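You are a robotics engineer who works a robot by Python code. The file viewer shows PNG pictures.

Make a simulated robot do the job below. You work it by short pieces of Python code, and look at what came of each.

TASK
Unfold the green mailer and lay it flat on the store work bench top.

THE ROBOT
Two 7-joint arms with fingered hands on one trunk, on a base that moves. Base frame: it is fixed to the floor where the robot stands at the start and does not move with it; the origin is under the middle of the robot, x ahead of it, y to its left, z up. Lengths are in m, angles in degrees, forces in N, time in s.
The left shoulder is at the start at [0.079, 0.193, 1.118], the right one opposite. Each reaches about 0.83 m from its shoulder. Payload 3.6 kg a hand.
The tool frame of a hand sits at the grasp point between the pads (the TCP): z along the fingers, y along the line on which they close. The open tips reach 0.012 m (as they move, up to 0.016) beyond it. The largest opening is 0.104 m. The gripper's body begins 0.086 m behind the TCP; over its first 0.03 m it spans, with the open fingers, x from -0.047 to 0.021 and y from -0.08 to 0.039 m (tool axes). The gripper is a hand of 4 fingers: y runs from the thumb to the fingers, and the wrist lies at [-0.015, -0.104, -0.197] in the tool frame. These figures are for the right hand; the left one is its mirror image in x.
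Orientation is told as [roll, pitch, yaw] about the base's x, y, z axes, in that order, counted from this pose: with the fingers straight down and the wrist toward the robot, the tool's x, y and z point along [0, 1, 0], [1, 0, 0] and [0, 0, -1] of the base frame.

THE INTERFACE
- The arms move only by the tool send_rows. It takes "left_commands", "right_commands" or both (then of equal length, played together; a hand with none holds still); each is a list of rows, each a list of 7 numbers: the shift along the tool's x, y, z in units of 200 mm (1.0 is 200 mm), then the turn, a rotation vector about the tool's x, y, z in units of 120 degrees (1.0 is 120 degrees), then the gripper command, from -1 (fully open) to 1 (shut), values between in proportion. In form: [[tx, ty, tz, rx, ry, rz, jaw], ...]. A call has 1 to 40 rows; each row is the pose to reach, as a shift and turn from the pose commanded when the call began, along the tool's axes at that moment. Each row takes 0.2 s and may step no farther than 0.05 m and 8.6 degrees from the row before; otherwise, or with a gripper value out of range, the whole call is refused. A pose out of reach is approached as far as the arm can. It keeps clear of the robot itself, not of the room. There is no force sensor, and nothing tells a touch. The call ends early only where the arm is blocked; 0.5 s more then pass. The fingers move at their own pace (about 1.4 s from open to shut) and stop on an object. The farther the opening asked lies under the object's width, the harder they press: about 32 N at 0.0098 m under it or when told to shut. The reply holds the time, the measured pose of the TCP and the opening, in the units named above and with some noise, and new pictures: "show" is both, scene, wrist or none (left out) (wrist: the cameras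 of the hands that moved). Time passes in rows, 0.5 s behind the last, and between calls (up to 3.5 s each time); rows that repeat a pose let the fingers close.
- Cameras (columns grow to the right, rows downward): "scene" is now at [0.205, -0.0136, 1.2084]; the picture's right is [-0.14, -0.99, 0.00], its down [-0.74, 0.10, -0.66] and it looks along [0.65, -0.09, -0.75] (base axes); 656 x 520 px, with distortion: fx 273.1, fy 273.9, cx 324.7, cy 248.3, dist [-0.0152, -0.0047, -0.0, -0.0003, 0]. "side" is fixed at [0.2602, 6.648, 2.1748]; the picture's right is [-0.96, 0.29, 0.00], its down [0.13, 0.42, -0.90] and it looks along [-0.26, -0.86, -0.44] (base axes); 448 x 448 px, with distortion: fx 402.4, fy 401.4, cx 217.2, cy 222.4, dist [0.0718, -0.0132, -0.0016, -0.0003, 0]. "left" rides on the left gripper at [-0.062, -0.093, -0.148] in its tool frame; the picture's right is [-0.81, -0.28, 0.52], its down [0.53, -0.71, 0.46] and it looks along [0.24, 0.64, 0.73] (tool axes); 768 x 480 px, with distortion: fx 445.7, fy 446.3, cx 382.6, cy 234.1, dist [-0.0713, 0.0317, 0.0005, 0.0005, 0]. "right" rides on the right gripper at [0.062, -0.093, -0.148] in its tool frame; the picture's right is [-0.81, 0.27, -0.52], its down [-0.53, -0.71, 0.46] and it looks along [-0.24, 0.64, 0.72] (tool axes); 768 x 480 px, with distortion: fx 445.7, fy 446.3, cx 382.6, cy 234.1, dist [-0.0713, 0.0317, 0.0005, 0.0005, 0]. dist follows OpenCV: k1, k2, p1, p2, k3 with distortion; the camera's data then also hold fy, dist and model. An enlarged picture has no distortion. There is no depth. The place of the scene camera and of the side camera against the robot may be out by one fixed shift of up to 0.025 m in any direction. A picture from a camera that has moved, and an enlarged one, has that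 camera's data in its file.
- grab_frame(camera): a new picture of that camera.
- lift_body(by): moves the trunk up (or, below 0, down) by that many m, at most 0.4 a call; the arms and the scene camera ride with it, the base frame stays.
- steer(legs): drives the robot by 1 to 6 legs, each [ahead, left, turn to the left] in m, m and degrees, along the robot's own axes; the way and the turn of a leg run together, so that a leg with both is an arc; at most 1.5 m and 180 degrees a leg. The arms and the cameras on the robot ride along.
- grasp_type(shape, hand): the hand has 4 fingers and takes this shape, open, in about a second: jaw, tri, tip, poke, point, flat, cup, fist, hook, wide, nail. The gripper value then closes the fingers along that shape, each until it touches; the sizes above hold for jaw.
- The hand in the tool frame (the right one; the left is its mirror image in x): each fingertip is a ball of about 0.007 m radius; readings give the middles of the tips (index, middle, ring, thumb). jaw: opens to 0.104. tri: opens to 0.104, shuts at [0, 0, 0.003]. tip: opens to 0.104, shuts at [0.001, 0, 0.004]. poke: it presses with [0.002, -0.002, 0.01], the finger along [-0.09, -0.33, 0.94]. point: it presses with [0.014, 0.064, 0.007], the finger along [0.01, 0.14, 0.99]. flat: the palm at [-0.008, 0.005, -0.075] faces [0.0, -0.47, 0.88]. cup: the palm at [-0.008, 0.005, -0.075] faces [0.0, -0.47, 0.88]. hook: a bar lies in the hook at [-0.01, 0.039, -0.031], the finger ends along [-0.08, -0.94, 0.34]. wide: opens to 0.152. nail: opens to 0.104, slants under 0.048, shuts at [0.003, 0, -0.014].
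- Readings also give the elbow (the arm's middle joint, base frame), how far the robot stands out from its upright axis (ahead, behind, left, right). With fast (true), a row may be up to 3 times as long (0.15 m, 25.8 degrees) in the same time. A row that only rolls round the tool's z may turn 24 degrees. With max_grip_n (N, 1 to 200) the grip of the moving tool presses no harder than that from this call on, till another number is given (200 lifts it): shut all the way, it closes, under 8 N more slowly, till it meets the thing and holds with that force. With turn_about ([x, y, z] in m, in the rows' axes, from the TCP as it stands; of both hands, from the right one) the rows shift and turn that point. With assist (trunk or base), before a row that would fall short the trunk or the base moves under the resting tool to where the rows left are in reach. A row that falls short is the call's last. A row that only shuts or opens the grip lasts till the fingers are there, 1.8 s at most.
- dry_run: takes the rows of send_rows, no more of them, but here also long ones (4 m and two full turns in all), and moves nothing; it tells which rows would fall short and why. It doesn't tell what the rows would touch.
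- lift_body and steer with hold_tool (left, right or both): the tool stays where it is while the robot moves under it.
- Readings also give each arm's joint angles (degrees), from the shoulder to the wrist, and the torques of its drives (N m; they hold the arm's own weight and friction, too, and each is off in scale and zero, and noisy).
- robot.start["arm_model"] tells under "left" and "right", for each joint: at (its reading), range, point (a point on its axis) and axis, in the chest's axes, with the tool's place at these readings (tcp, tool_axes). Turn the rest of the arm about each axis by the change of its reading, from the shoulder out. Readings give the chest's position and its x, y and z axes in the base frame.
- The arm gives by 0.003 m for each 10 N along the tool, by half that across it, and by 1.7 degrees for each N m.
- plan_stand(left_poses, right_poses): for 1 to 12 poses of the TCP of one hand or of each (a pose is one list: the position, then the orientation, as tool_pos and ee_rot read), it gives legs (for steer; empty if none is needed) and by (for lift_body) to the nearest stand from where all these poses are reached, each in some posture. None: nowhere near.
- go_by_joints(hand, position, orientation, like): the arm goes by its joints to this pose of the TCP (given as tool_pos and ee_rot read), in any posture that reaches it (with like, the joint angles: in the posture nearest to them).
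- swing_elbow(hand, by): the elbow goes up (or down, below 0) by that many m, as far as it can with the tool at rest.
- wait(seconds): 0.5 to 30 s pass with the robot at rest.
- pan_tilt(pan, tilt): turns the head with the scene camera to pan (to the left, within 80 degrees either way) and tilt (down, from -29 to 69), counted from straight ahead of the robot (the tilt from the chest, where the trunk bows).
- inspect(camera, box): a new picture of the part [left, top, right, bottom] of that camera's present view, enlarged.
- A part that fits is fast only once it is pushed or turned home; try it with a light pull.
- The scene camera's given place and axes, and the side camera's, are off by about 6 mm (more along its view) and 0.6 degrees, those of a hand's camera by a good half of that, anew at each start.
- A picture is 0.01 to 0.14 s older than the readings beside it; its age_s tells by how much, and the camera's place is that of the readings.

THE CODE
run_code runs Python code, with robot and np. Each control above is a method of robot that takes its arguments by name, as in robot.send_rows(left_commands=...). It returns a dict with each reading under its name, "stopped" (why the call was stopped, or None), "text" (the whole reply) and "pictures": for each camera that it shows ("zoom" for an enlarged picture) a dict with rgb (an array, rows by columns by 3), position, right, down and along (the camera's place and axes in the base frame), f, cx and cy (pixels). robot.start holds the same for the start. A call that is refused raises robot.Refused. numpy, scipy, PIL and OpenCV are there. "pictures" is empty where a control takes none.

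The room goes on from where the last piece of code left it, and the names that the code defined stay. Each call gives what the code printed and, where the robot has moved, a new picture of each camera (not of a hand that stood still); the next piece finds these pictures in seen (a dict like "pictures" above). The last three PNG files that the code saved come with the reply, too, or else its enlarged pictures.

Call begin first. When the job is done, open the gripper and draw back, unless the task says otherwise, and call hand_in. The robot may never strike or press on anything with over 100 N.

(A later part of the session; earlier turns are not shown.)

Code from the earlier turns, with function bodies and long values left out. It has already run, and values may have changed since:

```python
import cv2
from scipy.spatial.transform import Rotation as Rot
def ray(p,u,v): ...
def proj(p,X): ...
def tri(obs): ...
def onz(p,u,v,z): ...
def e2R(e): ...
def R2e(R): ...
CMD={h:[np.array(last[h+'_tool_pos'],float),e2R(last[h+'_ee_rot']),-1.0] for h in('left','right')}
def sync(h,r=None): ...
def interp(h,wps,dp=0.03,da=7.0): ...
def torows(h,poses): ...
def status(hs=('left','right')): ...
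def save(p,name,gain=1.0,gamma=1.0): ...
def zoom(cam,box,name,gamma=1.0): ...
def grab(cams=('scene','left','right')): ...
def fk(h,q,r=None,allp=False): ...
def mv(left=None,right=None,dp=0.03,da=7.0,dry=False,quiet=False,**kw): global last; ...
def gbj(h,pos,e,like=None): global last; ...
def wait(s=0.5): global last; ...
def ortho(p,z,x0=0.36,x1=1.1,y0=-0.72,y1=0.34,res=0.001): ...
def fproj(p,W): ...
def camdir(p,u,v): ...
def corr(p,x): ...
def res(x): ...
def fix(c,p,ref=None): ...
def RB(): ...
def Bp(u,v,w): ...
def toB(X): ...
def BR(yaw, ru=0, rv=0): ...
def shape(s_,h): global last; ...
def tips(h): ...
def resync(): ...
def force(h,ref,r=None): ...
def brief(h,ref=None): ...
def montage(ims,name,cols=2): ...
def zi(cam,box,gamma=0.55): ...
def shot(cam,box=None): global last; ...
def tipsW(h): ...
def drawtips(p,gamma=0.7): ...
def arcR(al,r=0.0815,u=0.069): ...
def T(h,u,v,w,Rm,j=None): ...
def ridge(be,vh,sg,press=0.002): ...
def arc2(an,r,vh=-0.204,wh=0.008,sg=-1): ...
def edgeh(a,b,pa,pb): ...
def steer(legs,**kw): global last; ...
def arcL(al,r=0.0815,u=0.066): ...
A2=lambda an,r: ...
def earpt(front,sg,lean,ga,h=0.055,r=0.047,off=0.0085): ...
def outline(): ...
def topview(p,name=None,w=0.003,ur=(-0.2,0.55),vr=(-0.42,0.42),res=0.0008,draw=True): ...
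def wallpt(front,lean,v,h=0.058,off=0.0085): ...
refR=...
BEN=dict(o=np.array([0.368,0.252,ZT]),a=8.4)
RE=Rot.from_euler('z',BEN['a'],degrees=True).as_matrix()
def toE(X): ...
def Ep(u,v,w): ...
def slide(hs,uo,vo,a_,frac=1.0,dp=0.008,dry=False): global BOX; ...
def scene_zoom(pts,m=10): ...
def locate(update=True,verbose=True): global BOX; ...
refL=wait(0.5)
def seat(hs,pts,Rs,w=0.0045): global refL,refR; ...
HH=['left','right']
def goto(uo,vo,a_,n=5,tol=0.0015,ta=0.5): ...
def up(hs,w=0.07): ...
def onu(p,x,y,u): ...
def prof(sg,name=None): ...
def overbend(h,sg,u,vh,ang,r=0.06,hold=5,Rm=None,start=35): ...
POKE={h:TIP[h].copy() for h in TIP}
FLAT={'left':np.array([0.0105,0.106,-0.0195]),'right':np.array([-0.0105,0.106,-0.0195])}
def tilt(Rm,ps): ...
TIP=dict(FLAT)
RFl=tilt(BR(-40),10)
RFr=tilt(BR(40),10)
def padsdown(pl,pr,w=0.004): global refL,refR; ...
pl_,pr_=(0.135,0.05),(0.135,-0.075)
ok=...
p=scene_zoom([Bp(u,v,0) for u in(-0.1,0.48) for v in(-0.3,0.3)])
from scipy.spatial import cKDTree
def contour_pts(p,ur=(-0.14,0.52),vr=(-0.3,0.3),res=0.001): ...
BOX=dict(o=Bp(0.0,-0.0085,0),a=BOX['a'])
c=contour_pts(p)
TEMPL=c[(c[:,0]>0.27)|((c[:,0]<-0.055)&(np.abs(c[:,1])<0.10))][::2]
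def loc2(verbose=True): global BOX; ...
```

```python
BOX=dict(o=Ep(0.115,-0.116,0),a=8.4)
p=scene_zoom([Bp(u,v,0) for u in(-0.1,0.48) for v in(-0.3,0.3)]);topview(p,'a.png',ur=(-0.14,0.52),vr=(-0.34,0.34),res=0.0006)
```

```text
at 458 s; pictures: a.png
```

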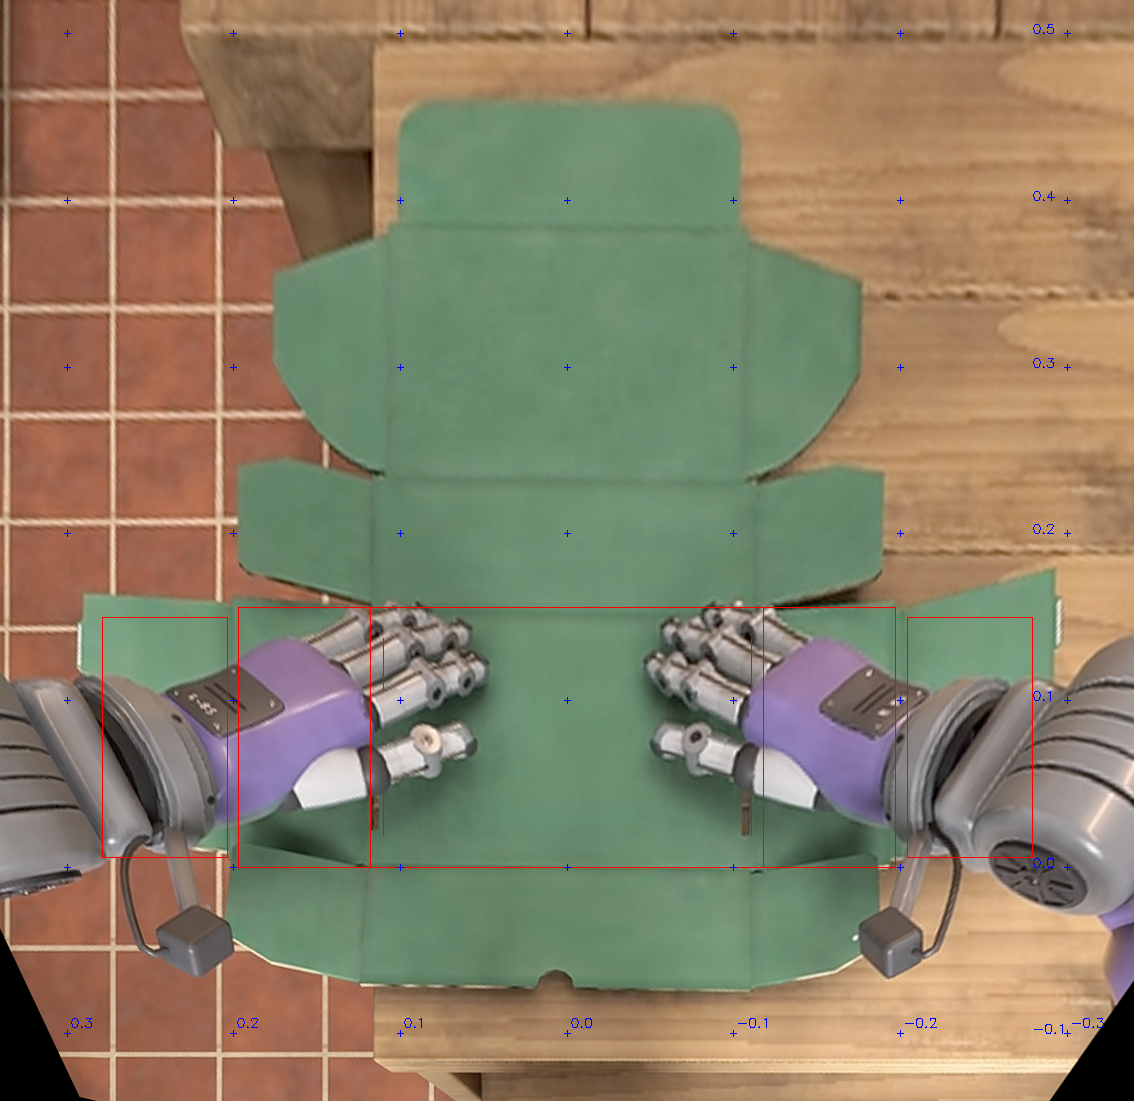

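```python
BOX=dict(o=Bp(-0.001,0.004,0),a=7.6)
mv(left=[(CMD['left'][0]+[0,0,0.10],None)],quiet=True,dp=0.02)
shape('poke','left');TIP['left']=POKE['left'];Rl=BR(-45,0,-10)
mv(left=[T('left',0.12,0.17,0.10,Rl,-1)],quiet=True)
overbend('left',1,0.195,0.115,15,r=0.05,Rm=Rl,start=28)
Rl=BR(-55)
overbend('left',1,0.078,0.118,7,r=0.065,Rm=Rl,start=12)
overbend('left',1,-0.038,0.115,15,r=0.05,Rm=Rl,start=38)
mv(left=[T('left',0.0,0.33,0.09,BR(-60))],quiet=True);wait(0.5)
p,im=prof(1);a=scene_zoom([Bp(u,v,0) for u in(-0.09,0.37) for v in(0.08,0.3)]);b=shot('left')
montage([im,drawtips(a),drawtips(b),zi('side',[45,95,95,145],1)],'a.png')
```

```text
left poke [[-0.0028, 0.0041, 0.0041], [0.0093, -0.0034, -0.0416], [0.0249, -0.0077, -0.0495], [-0.011, 0.0011, -0.0382]]
l at [196.3 168.5   0.4] err [-0.6  0.5  0.2] [ 0.   0.  -0.2] gap 0.0 F [-0.4  0.   0. ]
l at [ 82.4 185.3   6.1] err [ 1.5 -0.3  1.1] [-0.2  0.1 -0.1] gap 0.0 F [-0.  -0.2 -0.3]
l at [-35.5 167.    0.2] err [-0.3 -0.5  0.4] [-0.1 -0.2  0. ] gap 0.0 F [-2.7  2.   4.9]
at 501 s; pictures: scene, right, left, side, a.png
```

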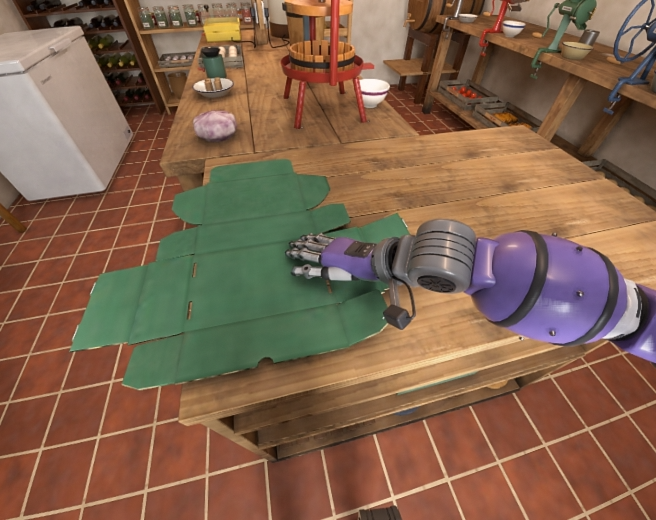

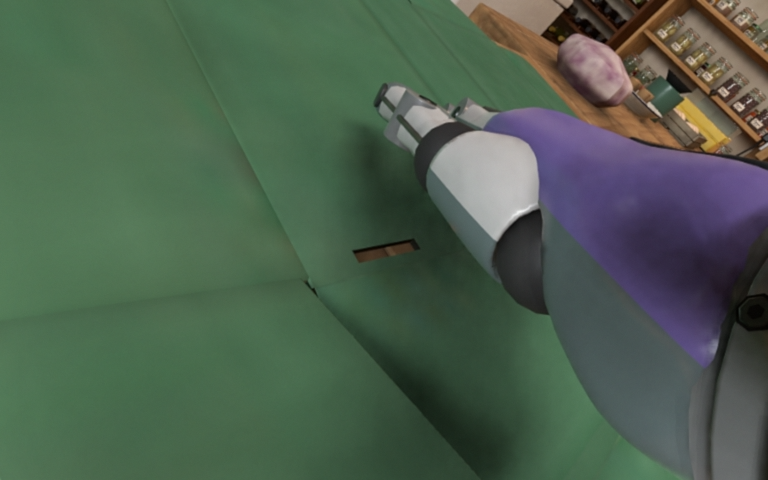

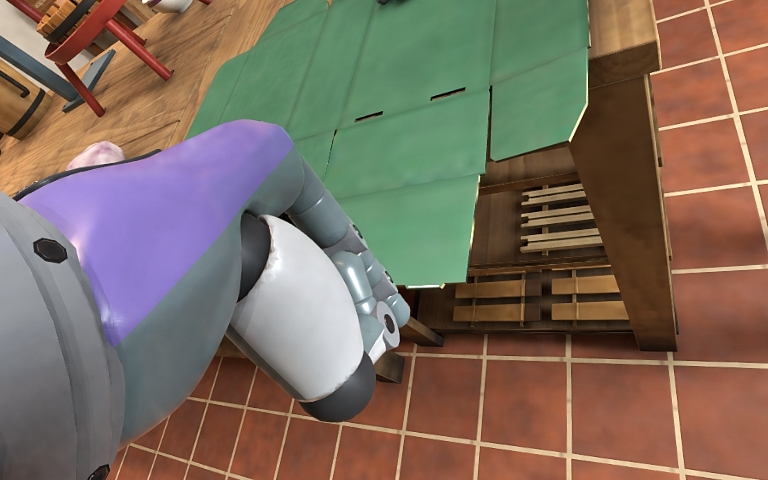

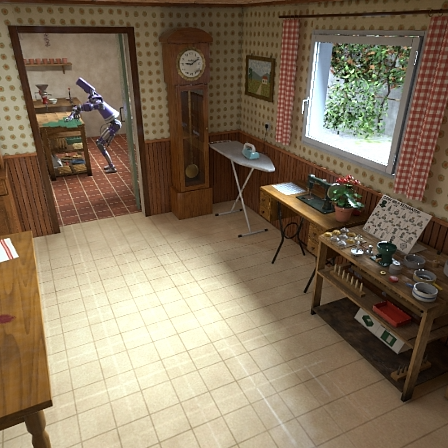

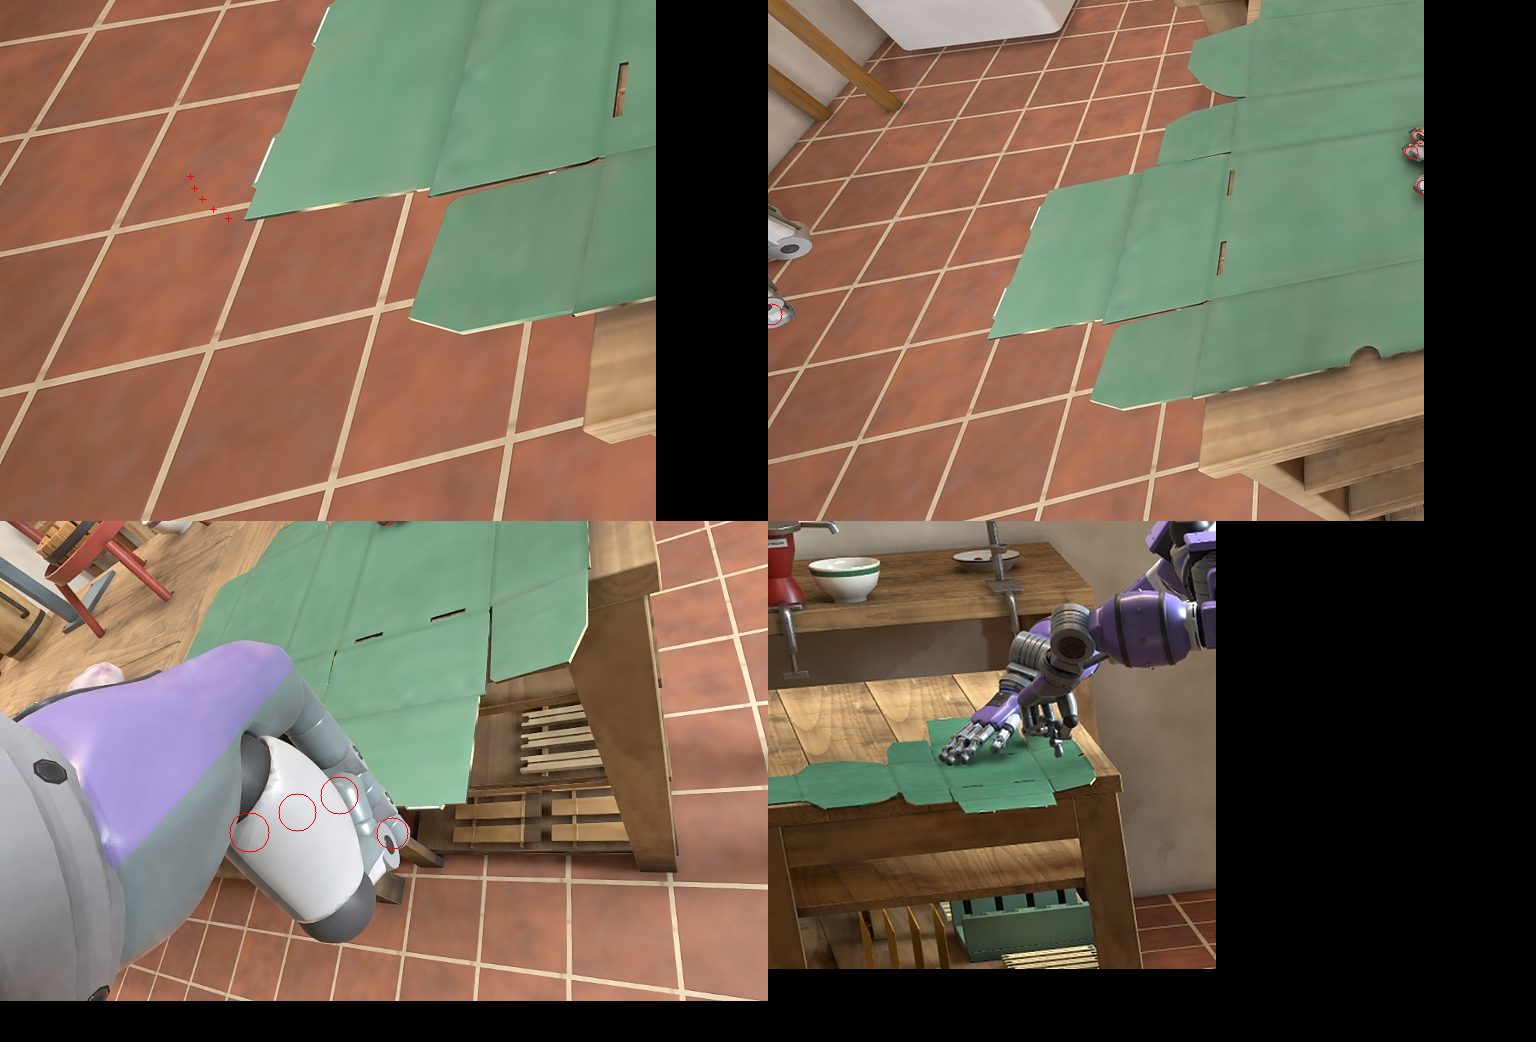

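```python
mv(right=[(CMD['right'][0]+[0,0,0.08],None)],left=[T('left',0.04,0.2,0.10,BR(-45))],quiet=True,dp=0.02)
shape('flat','left');TIP=dict(FLAT)
locate()
last=robot.pan_tilt(pan=-65,tilt=35);s1=shot('scene')
last=robot.pan_tilt(pan=-80,tilt=55);s2=shot('scene')
last=robot.pan_tilt(pan=-35,tilt=30);s3=shot('scene')
montage([s1['rgb'],s2['rgb'],s3['rgb']],'a.png')
```

```text
left flat [[-0.0107, 0.0953, -0.0233], [0.0112, 0.0992, -0.0127], [0.0319, 0.088, -0.0148], [-0.0444, 0.0547, -0.0474]]
3 slots; shift [-0.6  0.5] turn -0.11 res 1.3 -> bench [ 0.1134 -0.1115] 7.49
at 509 s; pictures: scene, right, left, side, a.png
```

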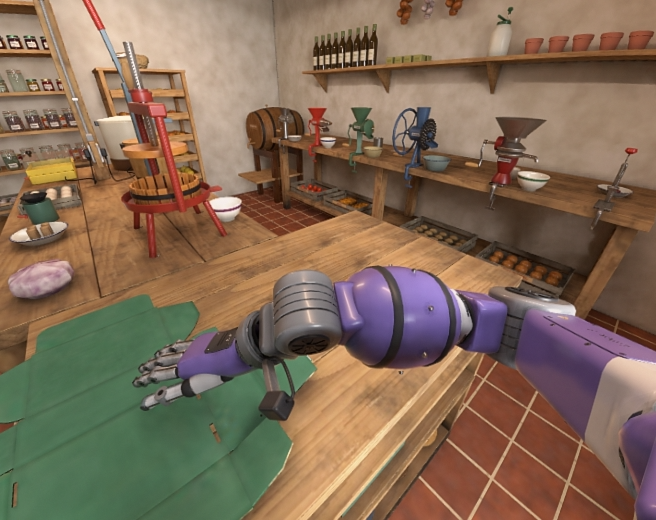

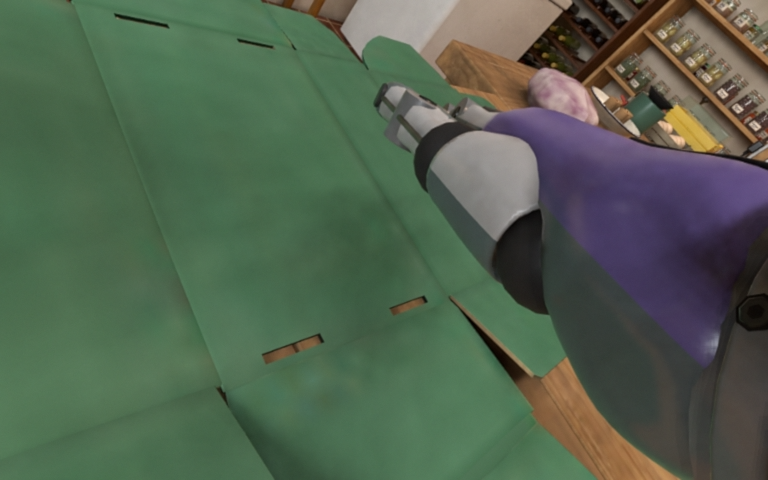

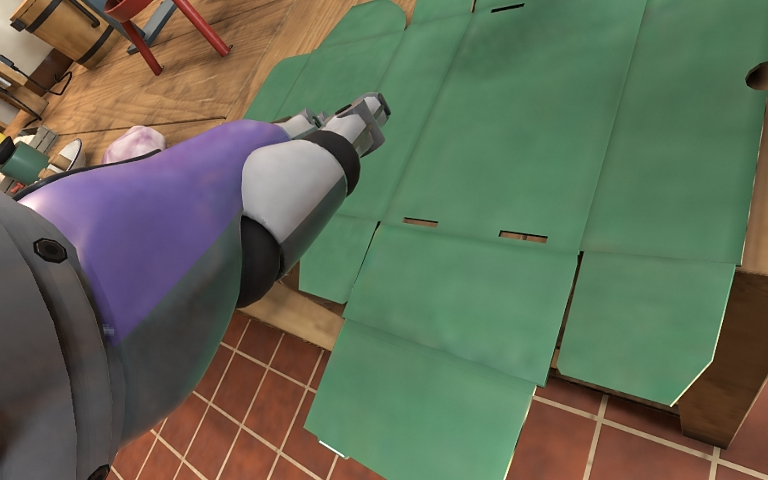

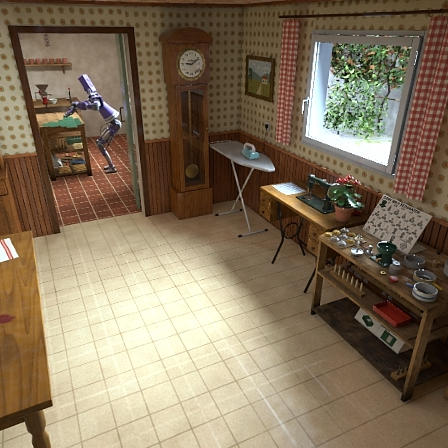

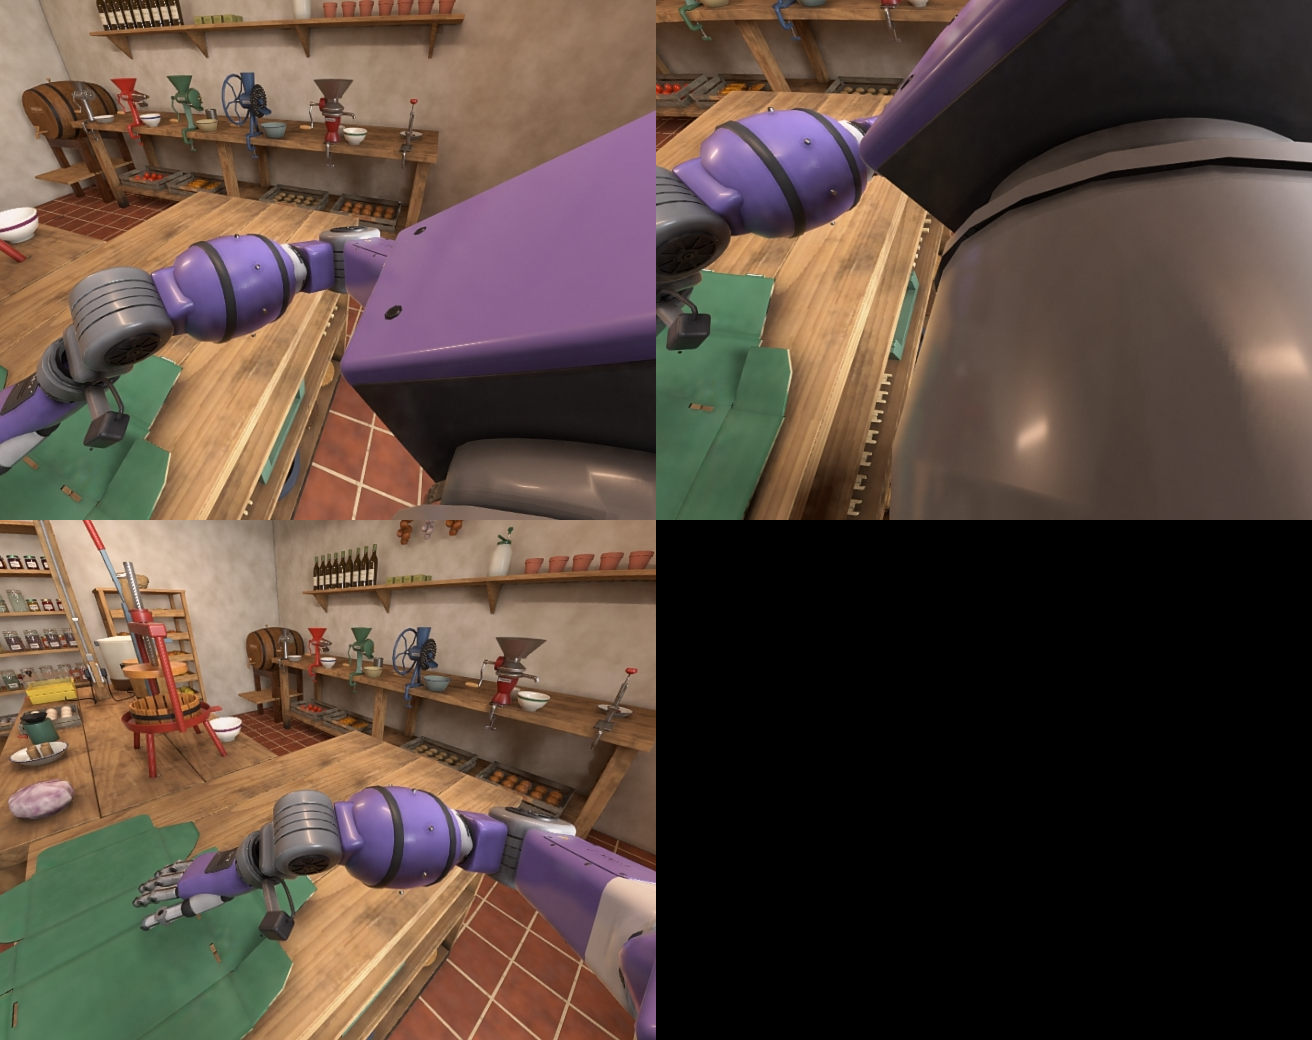

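```python
print(toE(onz(s3,612,224,0.8)),toE(onz(s3,383,171,0.8)),toE(onz(s3,575,318,0.0)))
last=robot.pan_tilt(pan=0,tilt=50)
print(last['robot x, y, heading'],toE([*last['robot x, y, heading'][:2],0]))
steer([[0,0,8.4-last['robot x, y, heading'][2]]])
print(toE([*last['robot x, y, heading'][:2],0]))
RFl=tilt(BR(-40),10);RFr=tilt(BR(40),10)
padsdown((0.135,0.05),(0.135,-0.075),0.002)
slide(HH,0.115,-0.30,8.4,1,dp=0.008);brief('left',refL);brief('right',refR)
p=scene_zoom([Bp(u,v,0) for u in(-0.1,0.48) for v in(-0.3,0.3)]);topview(p,'a.png',ur=(-0.14,0.52),vr=(-0.34,0.34),res=0.0007)
```

```text
[-0.1087 -1.7346 -0.021 ] [ 1.0246 -1.6788 -0.021 ] [-0.1794 -2.2875 -0.821 ]
[0.0879, 0.0725, 3.2] [-0.3033 -0.1367 -0.821 ]
None [0.0903, 0.0769, 8.3] [0.572, 0.275, 0.569, 0.487]
[-0.3003 -0.1327 -0.821 ]
l at [ 51.4 108.8 -34.8] err [0.6 2.  0.8] [-0.7 -1.  -0.1] gap 0.0002 F [-1.   1.2 -2.9]
[[112.0, 42.0, 9.0], [135.0, 51.0, 6.0], [142.0, 75.0, 8.0], [61.0, 48.0, 22.0]]
r at [  50.1 -129.6  -34.5] err [-0.8  2.3  1.1] [ 0.3 -0.7 -0.1] gap 0.096 F [-0.5 -0.4 -2.2]
[[112.0, -63.0, 8.0], [136.0, -73.0, 7.0], [141.0, -96.0, 8.0], [59.0, -68.0, 22.0]]
l at [ 52.1 107.  -33.2] err [1.2 0.1 2.4] [-0.9 -1.1  0.6] gap 0.096 F [-2.1  0.4 -2.4]
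r at [  52.3 -128.7  -32.4] err [1.4 3.1 3.2] [ 0.4 -0.8 -0.4] gap 0.096 F [-7.4 -7.1  3.8]
at 522 s; pictures: scene, right, left, side, a.png
```

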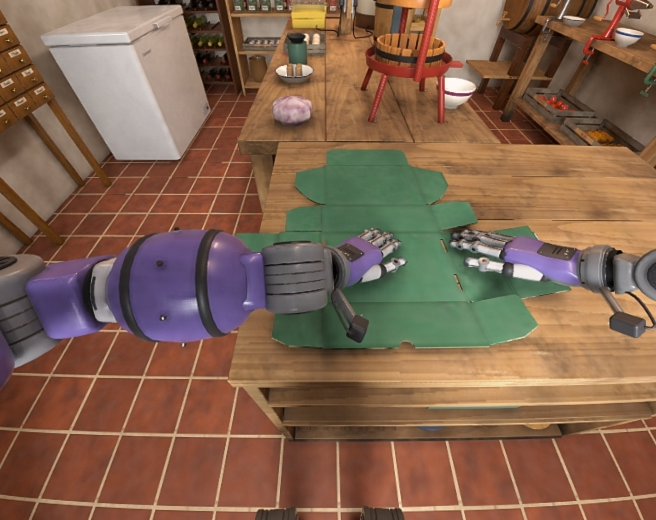

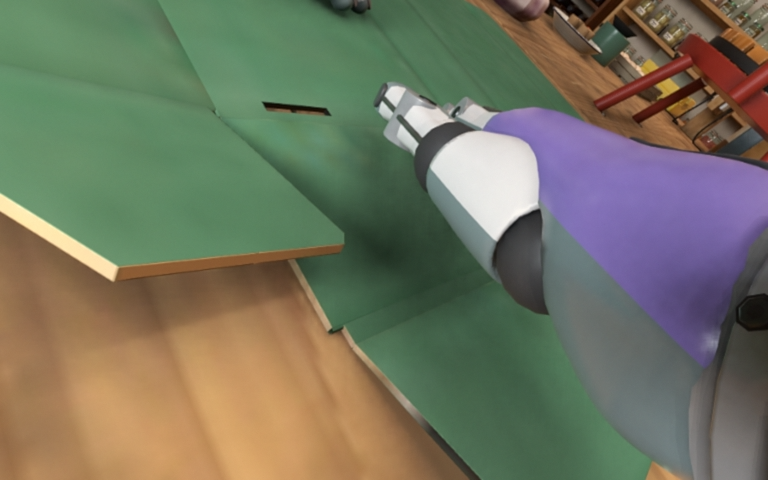

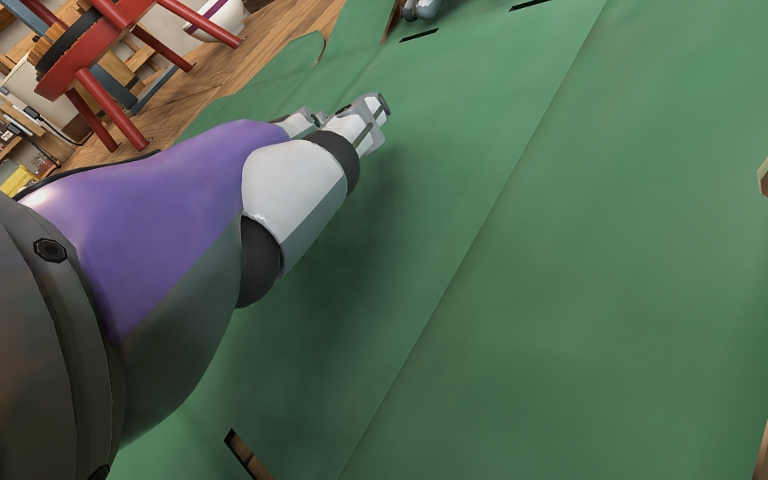

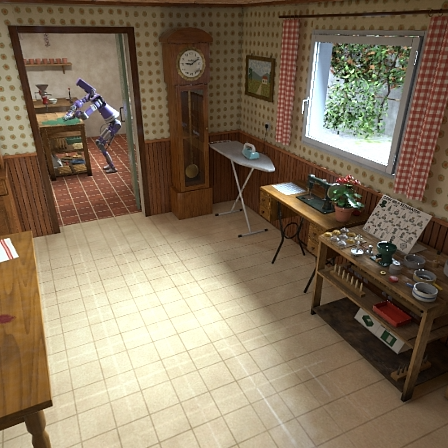

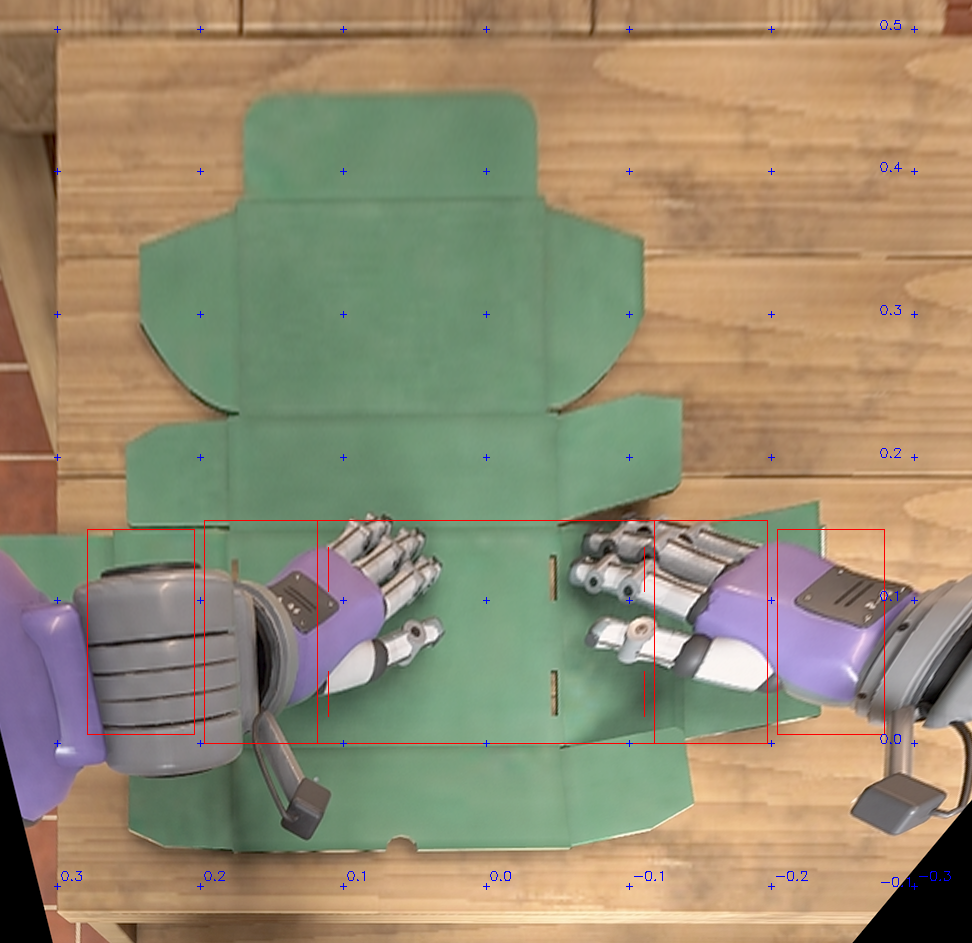

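```python
BOX=dict(o=Bp(-0.003,0.063,0),a=8.9)
def lift(dz=0.08): mv(**{h:[(CMD[h][0]+[0,0,dz],None)] for h in HH},quiet=True,dp=0.02)
def stand(v,u=-0.30):
    e=toE([*last['robot x, y, heading'][:2],0]);hd=last['robot x, y, heading'][2]
    d=Rot.from_euler('z',BEN['a']-hd,degrees=True).as_matrix()@np.array([u-e[0],v-e[1],0])
    steer([[float(d[0]),float(d[1]),float(BEN['a']-hd)]])
def pads(w=-0.002):
    global RFl,RFr
    RFl=tilt(BR(-40),10);RFr=tilt(BR(40),10);padsdown((0.135,0.06),(0.135,-0.06),w)
lift(0.09)
mv(left=[(CMD['left'][0]+RE@[0,0.2,0],None)],right=[(CMD['right'][0]+RE@[0,0.12,0],None)],quiet=True)
stand(-0.37);locate()
pads()
slide(HH,0.115,-0.37,8.4,1,dp=0.006);brief('left',refL);brief('right',refR)
p=scene_zoom([Bp(u,v,0) for u in(-0.1,0.48) for v in(-0.3,0.3)]);topview(p,'a.png',ur=(-0.14,0.52),vr=(-0.34,0.34),res=0.0008)
```

```text
None [0.1225, -0.1569, 8.7] [0.57, 0.274, 0.545, 0.556]
3 slots; shift [-2.8 -1.7] turn 0.09 res 0.8 -> bench [ 0.1092 -0.2387] 8.99
l at [ 50.5 115.6 -37.4] err [-0.4 -1.3  2.2] [-0.8 -1.1  0. ] gap 0.0 F [-2.3  0.7 -5.3]
[[111.0, 48.0, 7.0], [136.0, 58.0, 7.0], [141.0, 82.0, 6.0], [60.0, 54.0, 20.0]]
r at [  51.8 -114.8  -34.4] err [0.9 2.1 5.2] [ 0.6 -1.   0.2] gap 0.0 F [-0.3  0.7 -6.2]
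[[113.0, -47.0, 9.0], [136.0, -57.0, 9.0], [143.0, -80.0, 9.0], [60.0, -54.0, 22.0]]
l at [ 51.8 116.4 -34.1] err [ 1.  -0.5  5.5] [-1.2 -1.6  0.4] gap 0.0 F [-4.9  1.6 -4. ]
r at [  52.3 -114.5  -35.5] err [1.4 2.3 4.1] [ 1.1 -1.7  0.7] gap 0.0 F [-3.3 -4.9 -5.8]
at 539 s; pictures: scene, right, left, side, a.png
```

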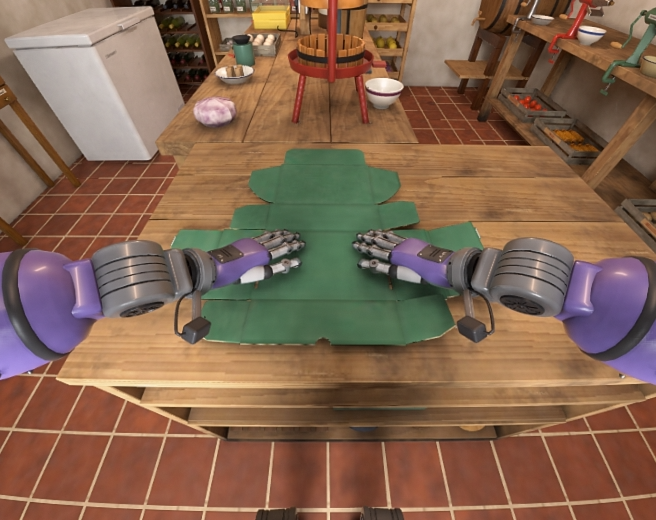

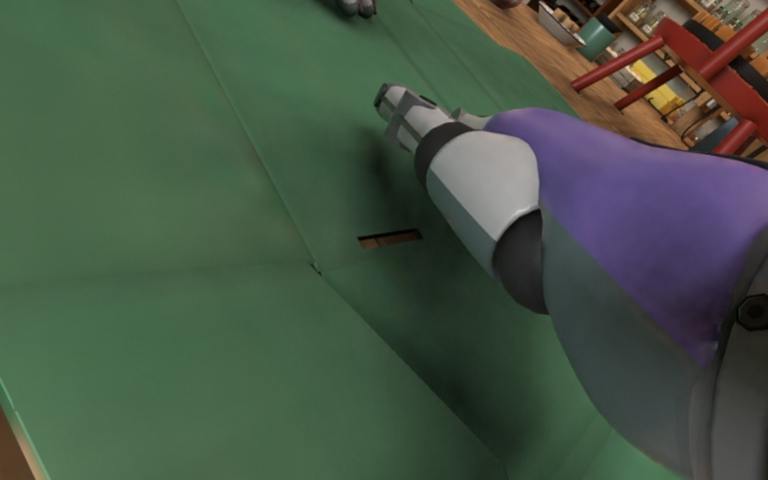

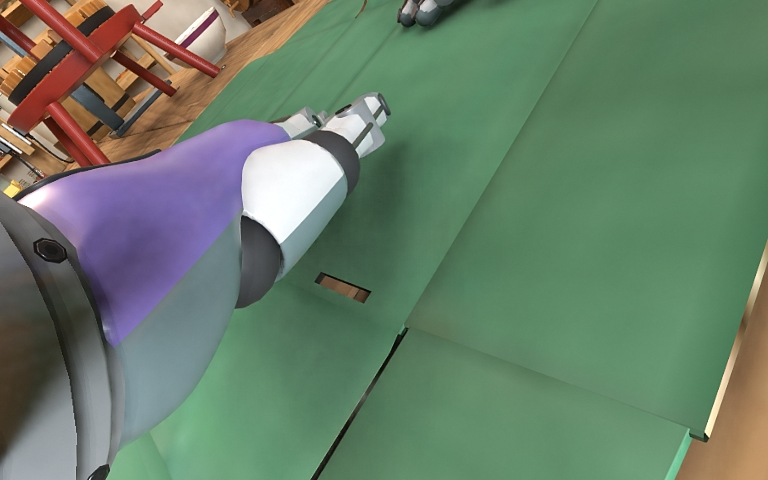

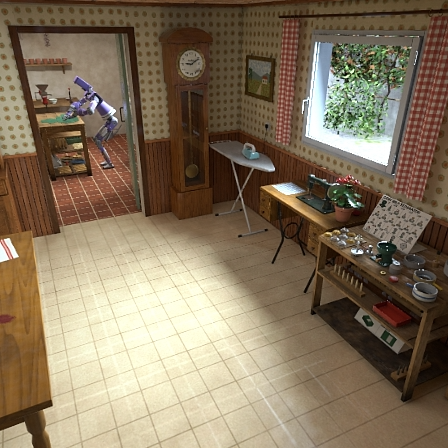

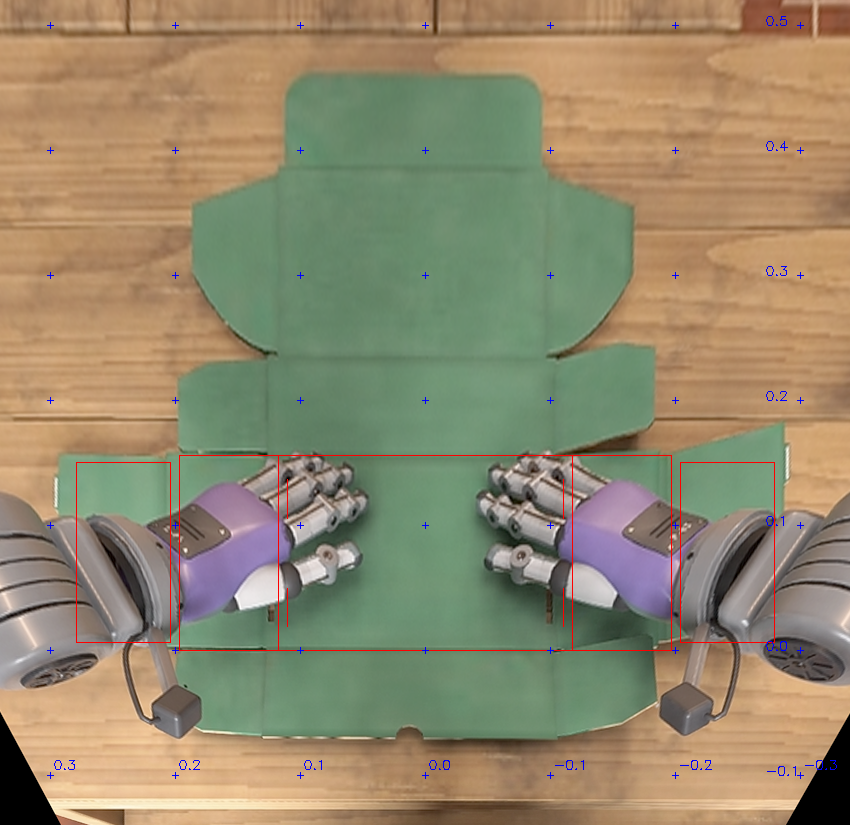

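```python
BOX=dict(o=Bp(0.0,0.012,0),a=8.0)
slide(HH,0.115,-0.52,8.4,1,dp=0.006);brief('left',refL);brief('right',refR)
lift(0.09);locate()
mv(left=[(CMD['left'][0]+RE@[0,0.2,0],None)],right=[(CMD['right'][0]+RE@[0,0.12,0],None)],quiet=True)
stand(-0.66);locate()
s0=shot('scene');topview(s0,'a.png',ur=(-0.14,0.52),vr=(-0.55,0.34),res=0.0008)
```

```text
l at [ 53.4 107.6 -34.3] err [3.2 2.3 5.3] [-1.3 -1.8  0.3] gap 0.0 F [-6.1  3.  -2.1]
r at [  52.8 -122.9  -35.3] err [1.  5.6 4.3] [ 0.8 -1.4  0.1] gap 0.0 F [-11.6 -13.    6.9]
2 slots; shift [-3.  -4.6] turn 2.1 res 0.7 -> bench [ 0.112  -0.5246] 10.5
None [0.1698, -0.4579, 8.4] [0.574, 0.274, 0.55, 0.55]
3 slots; shift [-0.5 -0.4] turn -0.51 res 0.9 -> bench [ 0.1115 -0.5249] 9.99
at 552 s; pictures: scene, right, left, side, a.png
```

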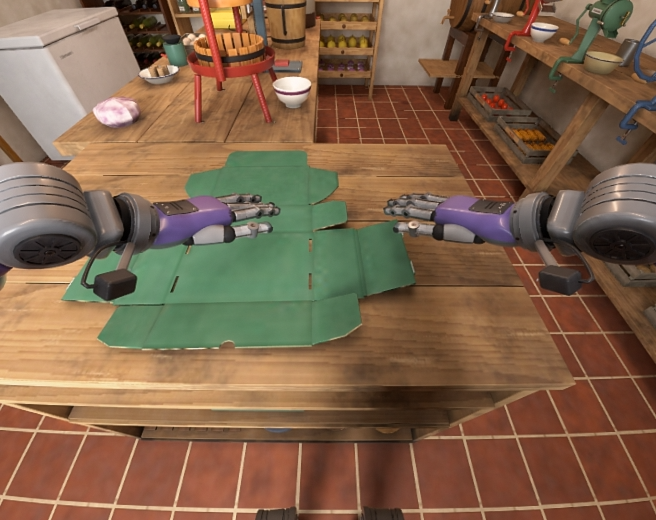

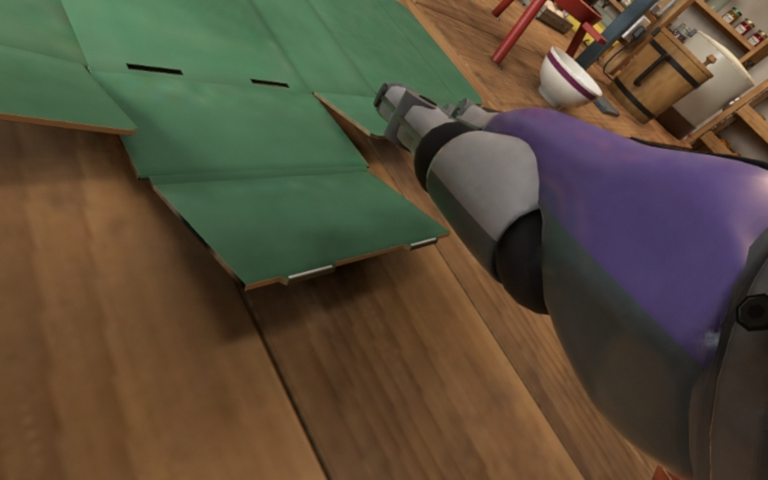

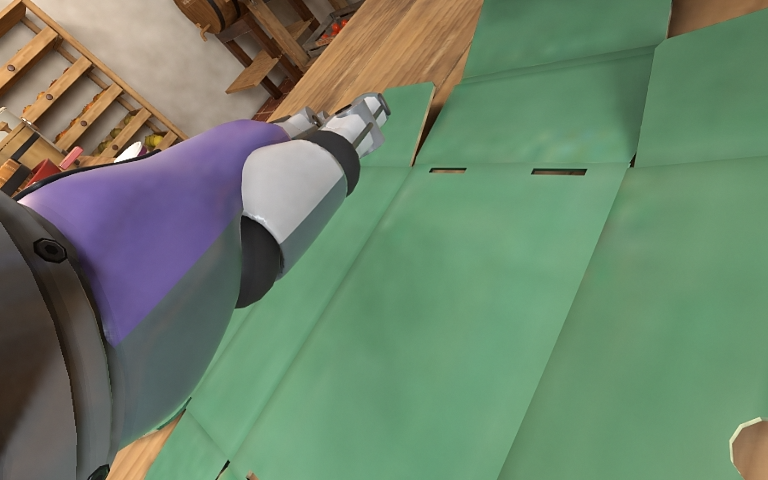

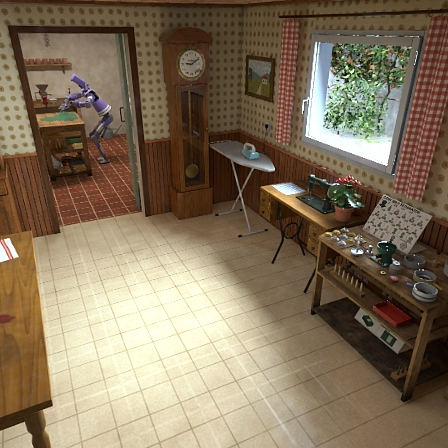

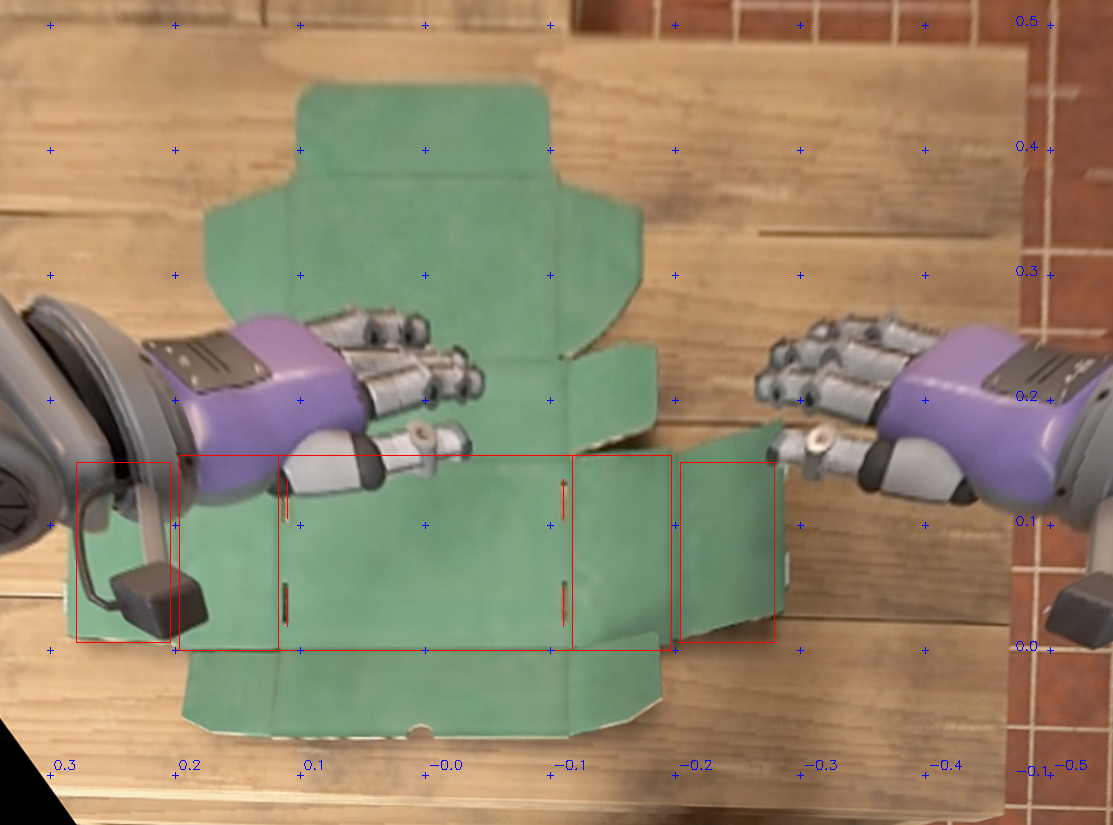

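```python
print(toE(Bp(-0.13,-0.463,0)),toE(Bp(0.48,-0.482,0)))
VR=-0.9915
pads()
slide(HH,0.115,-0.70,8.4,1,dp=0.007)
slide(HH,0.115,VR+0.2005,8.4,1,dp=0.005);brief('left',refL);brief('right',refR)
p=scene_zoom([Bp(u,v,0) for u in(-0.12,0.48) for v in(-0.3,0.3)]);topview(p,'a.png',ur=(-0.14,0.52),vr=(-0.34,0.34),res=0.0006)
```

```text
[-0.0055 -0.9914  0.    ] [ 0.6047 -0.9934  0.    ]
l at [ 51.2 118.4 -35.6] err [0.3 1.5 4. ] [-0.6 -1.3 -0.2] gap 0.0 F [ 0.1  0.3 -5.8]
[[111.0, 51.0, 8.0], [136.0, 62.0, 8.0], [141.0, 84.0, 7.0], [60.0, 57.0, 22.0]]
r at [  51.6 -118.3  -35.6] err [ 0.8 -1.4  4. ] [ 0.6 -0.9 -0.1] gap 0.0 F [-1.  -0.2 -5.6]
[[114.0, -51.0, 7.0], [138.0, -61.0, 8.0], [143.0, -84.0, 9.0], [60.0, -57.0, 21.0]]
l at [ 52.5 116.6 -33.1] err [ 1.6 -0.3  6.5] [-1.  -1.5  0.4] gap 0.0 F [-5.6  2.9 -2. ]
r at [  52.5 -114.8  -34.1] err [1.6 2.1 5.5] [ 0.7 -1.8  0.5] gap 0.0 F [-9.  -9.8  1.8]
at 568 s; pictures: scene, right, left, side, a.png
```

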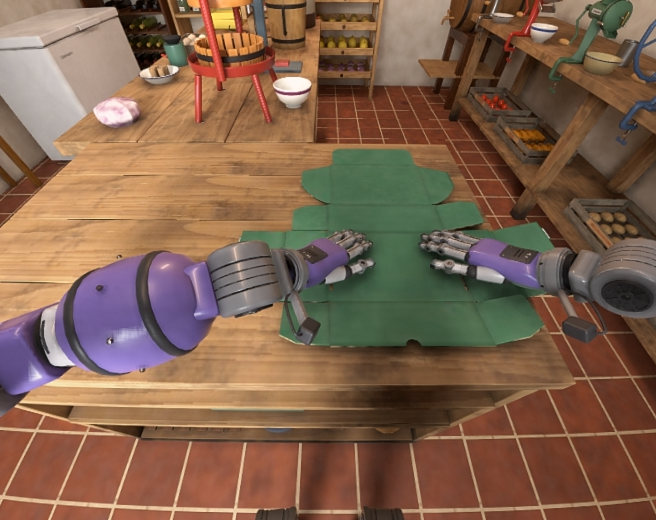

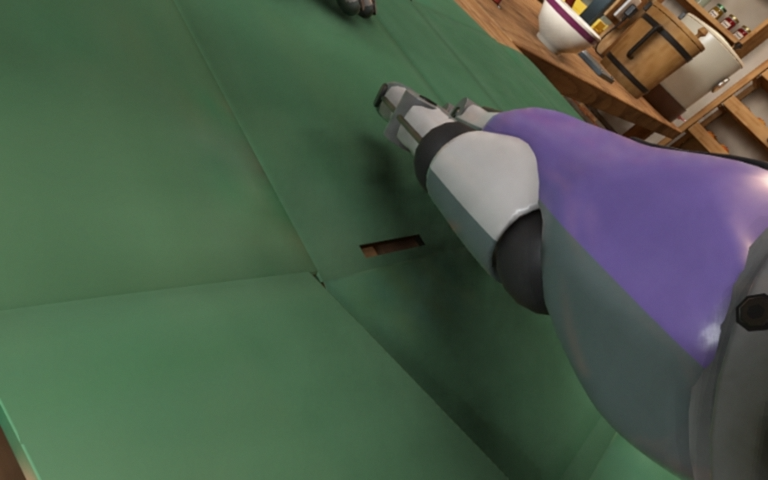

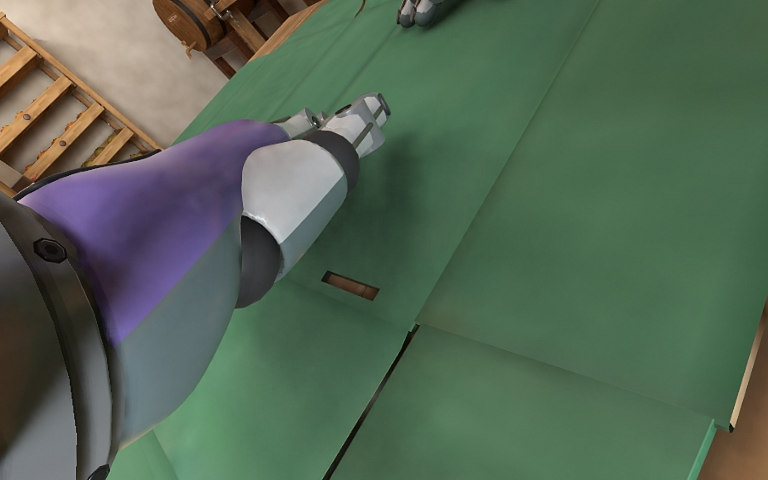

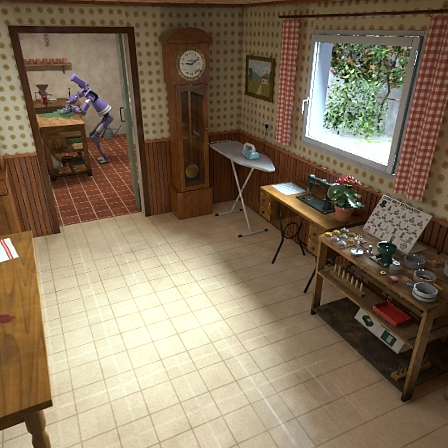

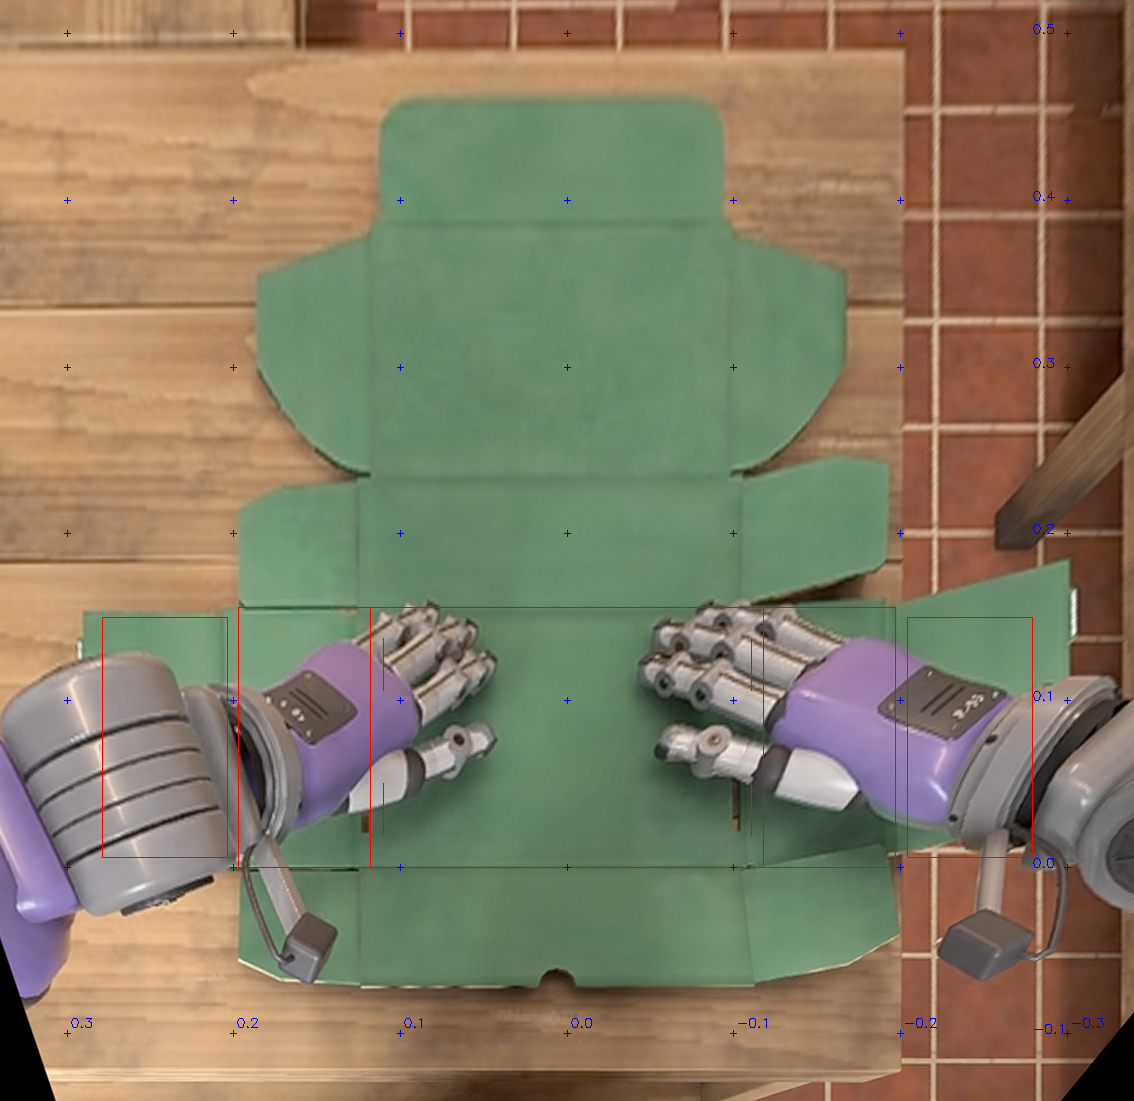

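```python
BOX=dict(o=Bp(0.0,0.010,0),a=8.4)
slide(HH,0.115,VR+0.2025,8.4,1,dp=0.004)
mv(**{h:[(CMD[h][0]+[0,0,0.012],None)] for h in HH},quiet=True,dp=0.012,da=7);lift(0.08);locate()
mv(left=[(CMD['left'][0]+RE@[0,0.12,0],None)],right=[(CMD['right'][0]+RE@[0,0.08,0],None)],quiet=True)
stand(-0.87)
shape('poke','left');shape('poke','right');TIP=dict(POKE)
mv(left=[T('left',0.06,0.06,0.11,BR(-50),-1)],right=[T('right',0.06,-0.28,0.11,BR(55),-1)],quiet=True);wait(0.5);locate()
p=scene_zoom([Bp(u,v,0) for u in(-0.12,0.3) for v in(-0.3,0.0)]);topview(p,'a.png',ur=(-0.14,0.3),vr=(-0.34,0.0),res=0.0005)
```

```text
3 slots; shift [ 0.5 -3. ] turn 0.12 res 1.5 -> bench [ 0.1155 -0.792 ] 8.52
None [0.195, -0.6482, 8.9] [0.571, 0.274, 0.524, 0.552]
left poke [[-0.0019, 0.0033, 0.0041], [0.0088, -0.0024, -0.0464], [0.0249, -0.0068, -0.0496], [-0.0133, 0.0007, -0.0368]]
right poke [[0.0016, 0.0068, 0.0055], [-0.0092, -0.0035, -0.0464], [-0.0246, -0.0079, -0.0499], [0.0123, 0.0014, -0.0382]]
4 slots; shift [-1.6  0.6] turn 0.06 res 1.5 -> bench [ 0.1139 -0.7914] 8.58
at 579 s; pictures: scene, right, left, side, a.png
```

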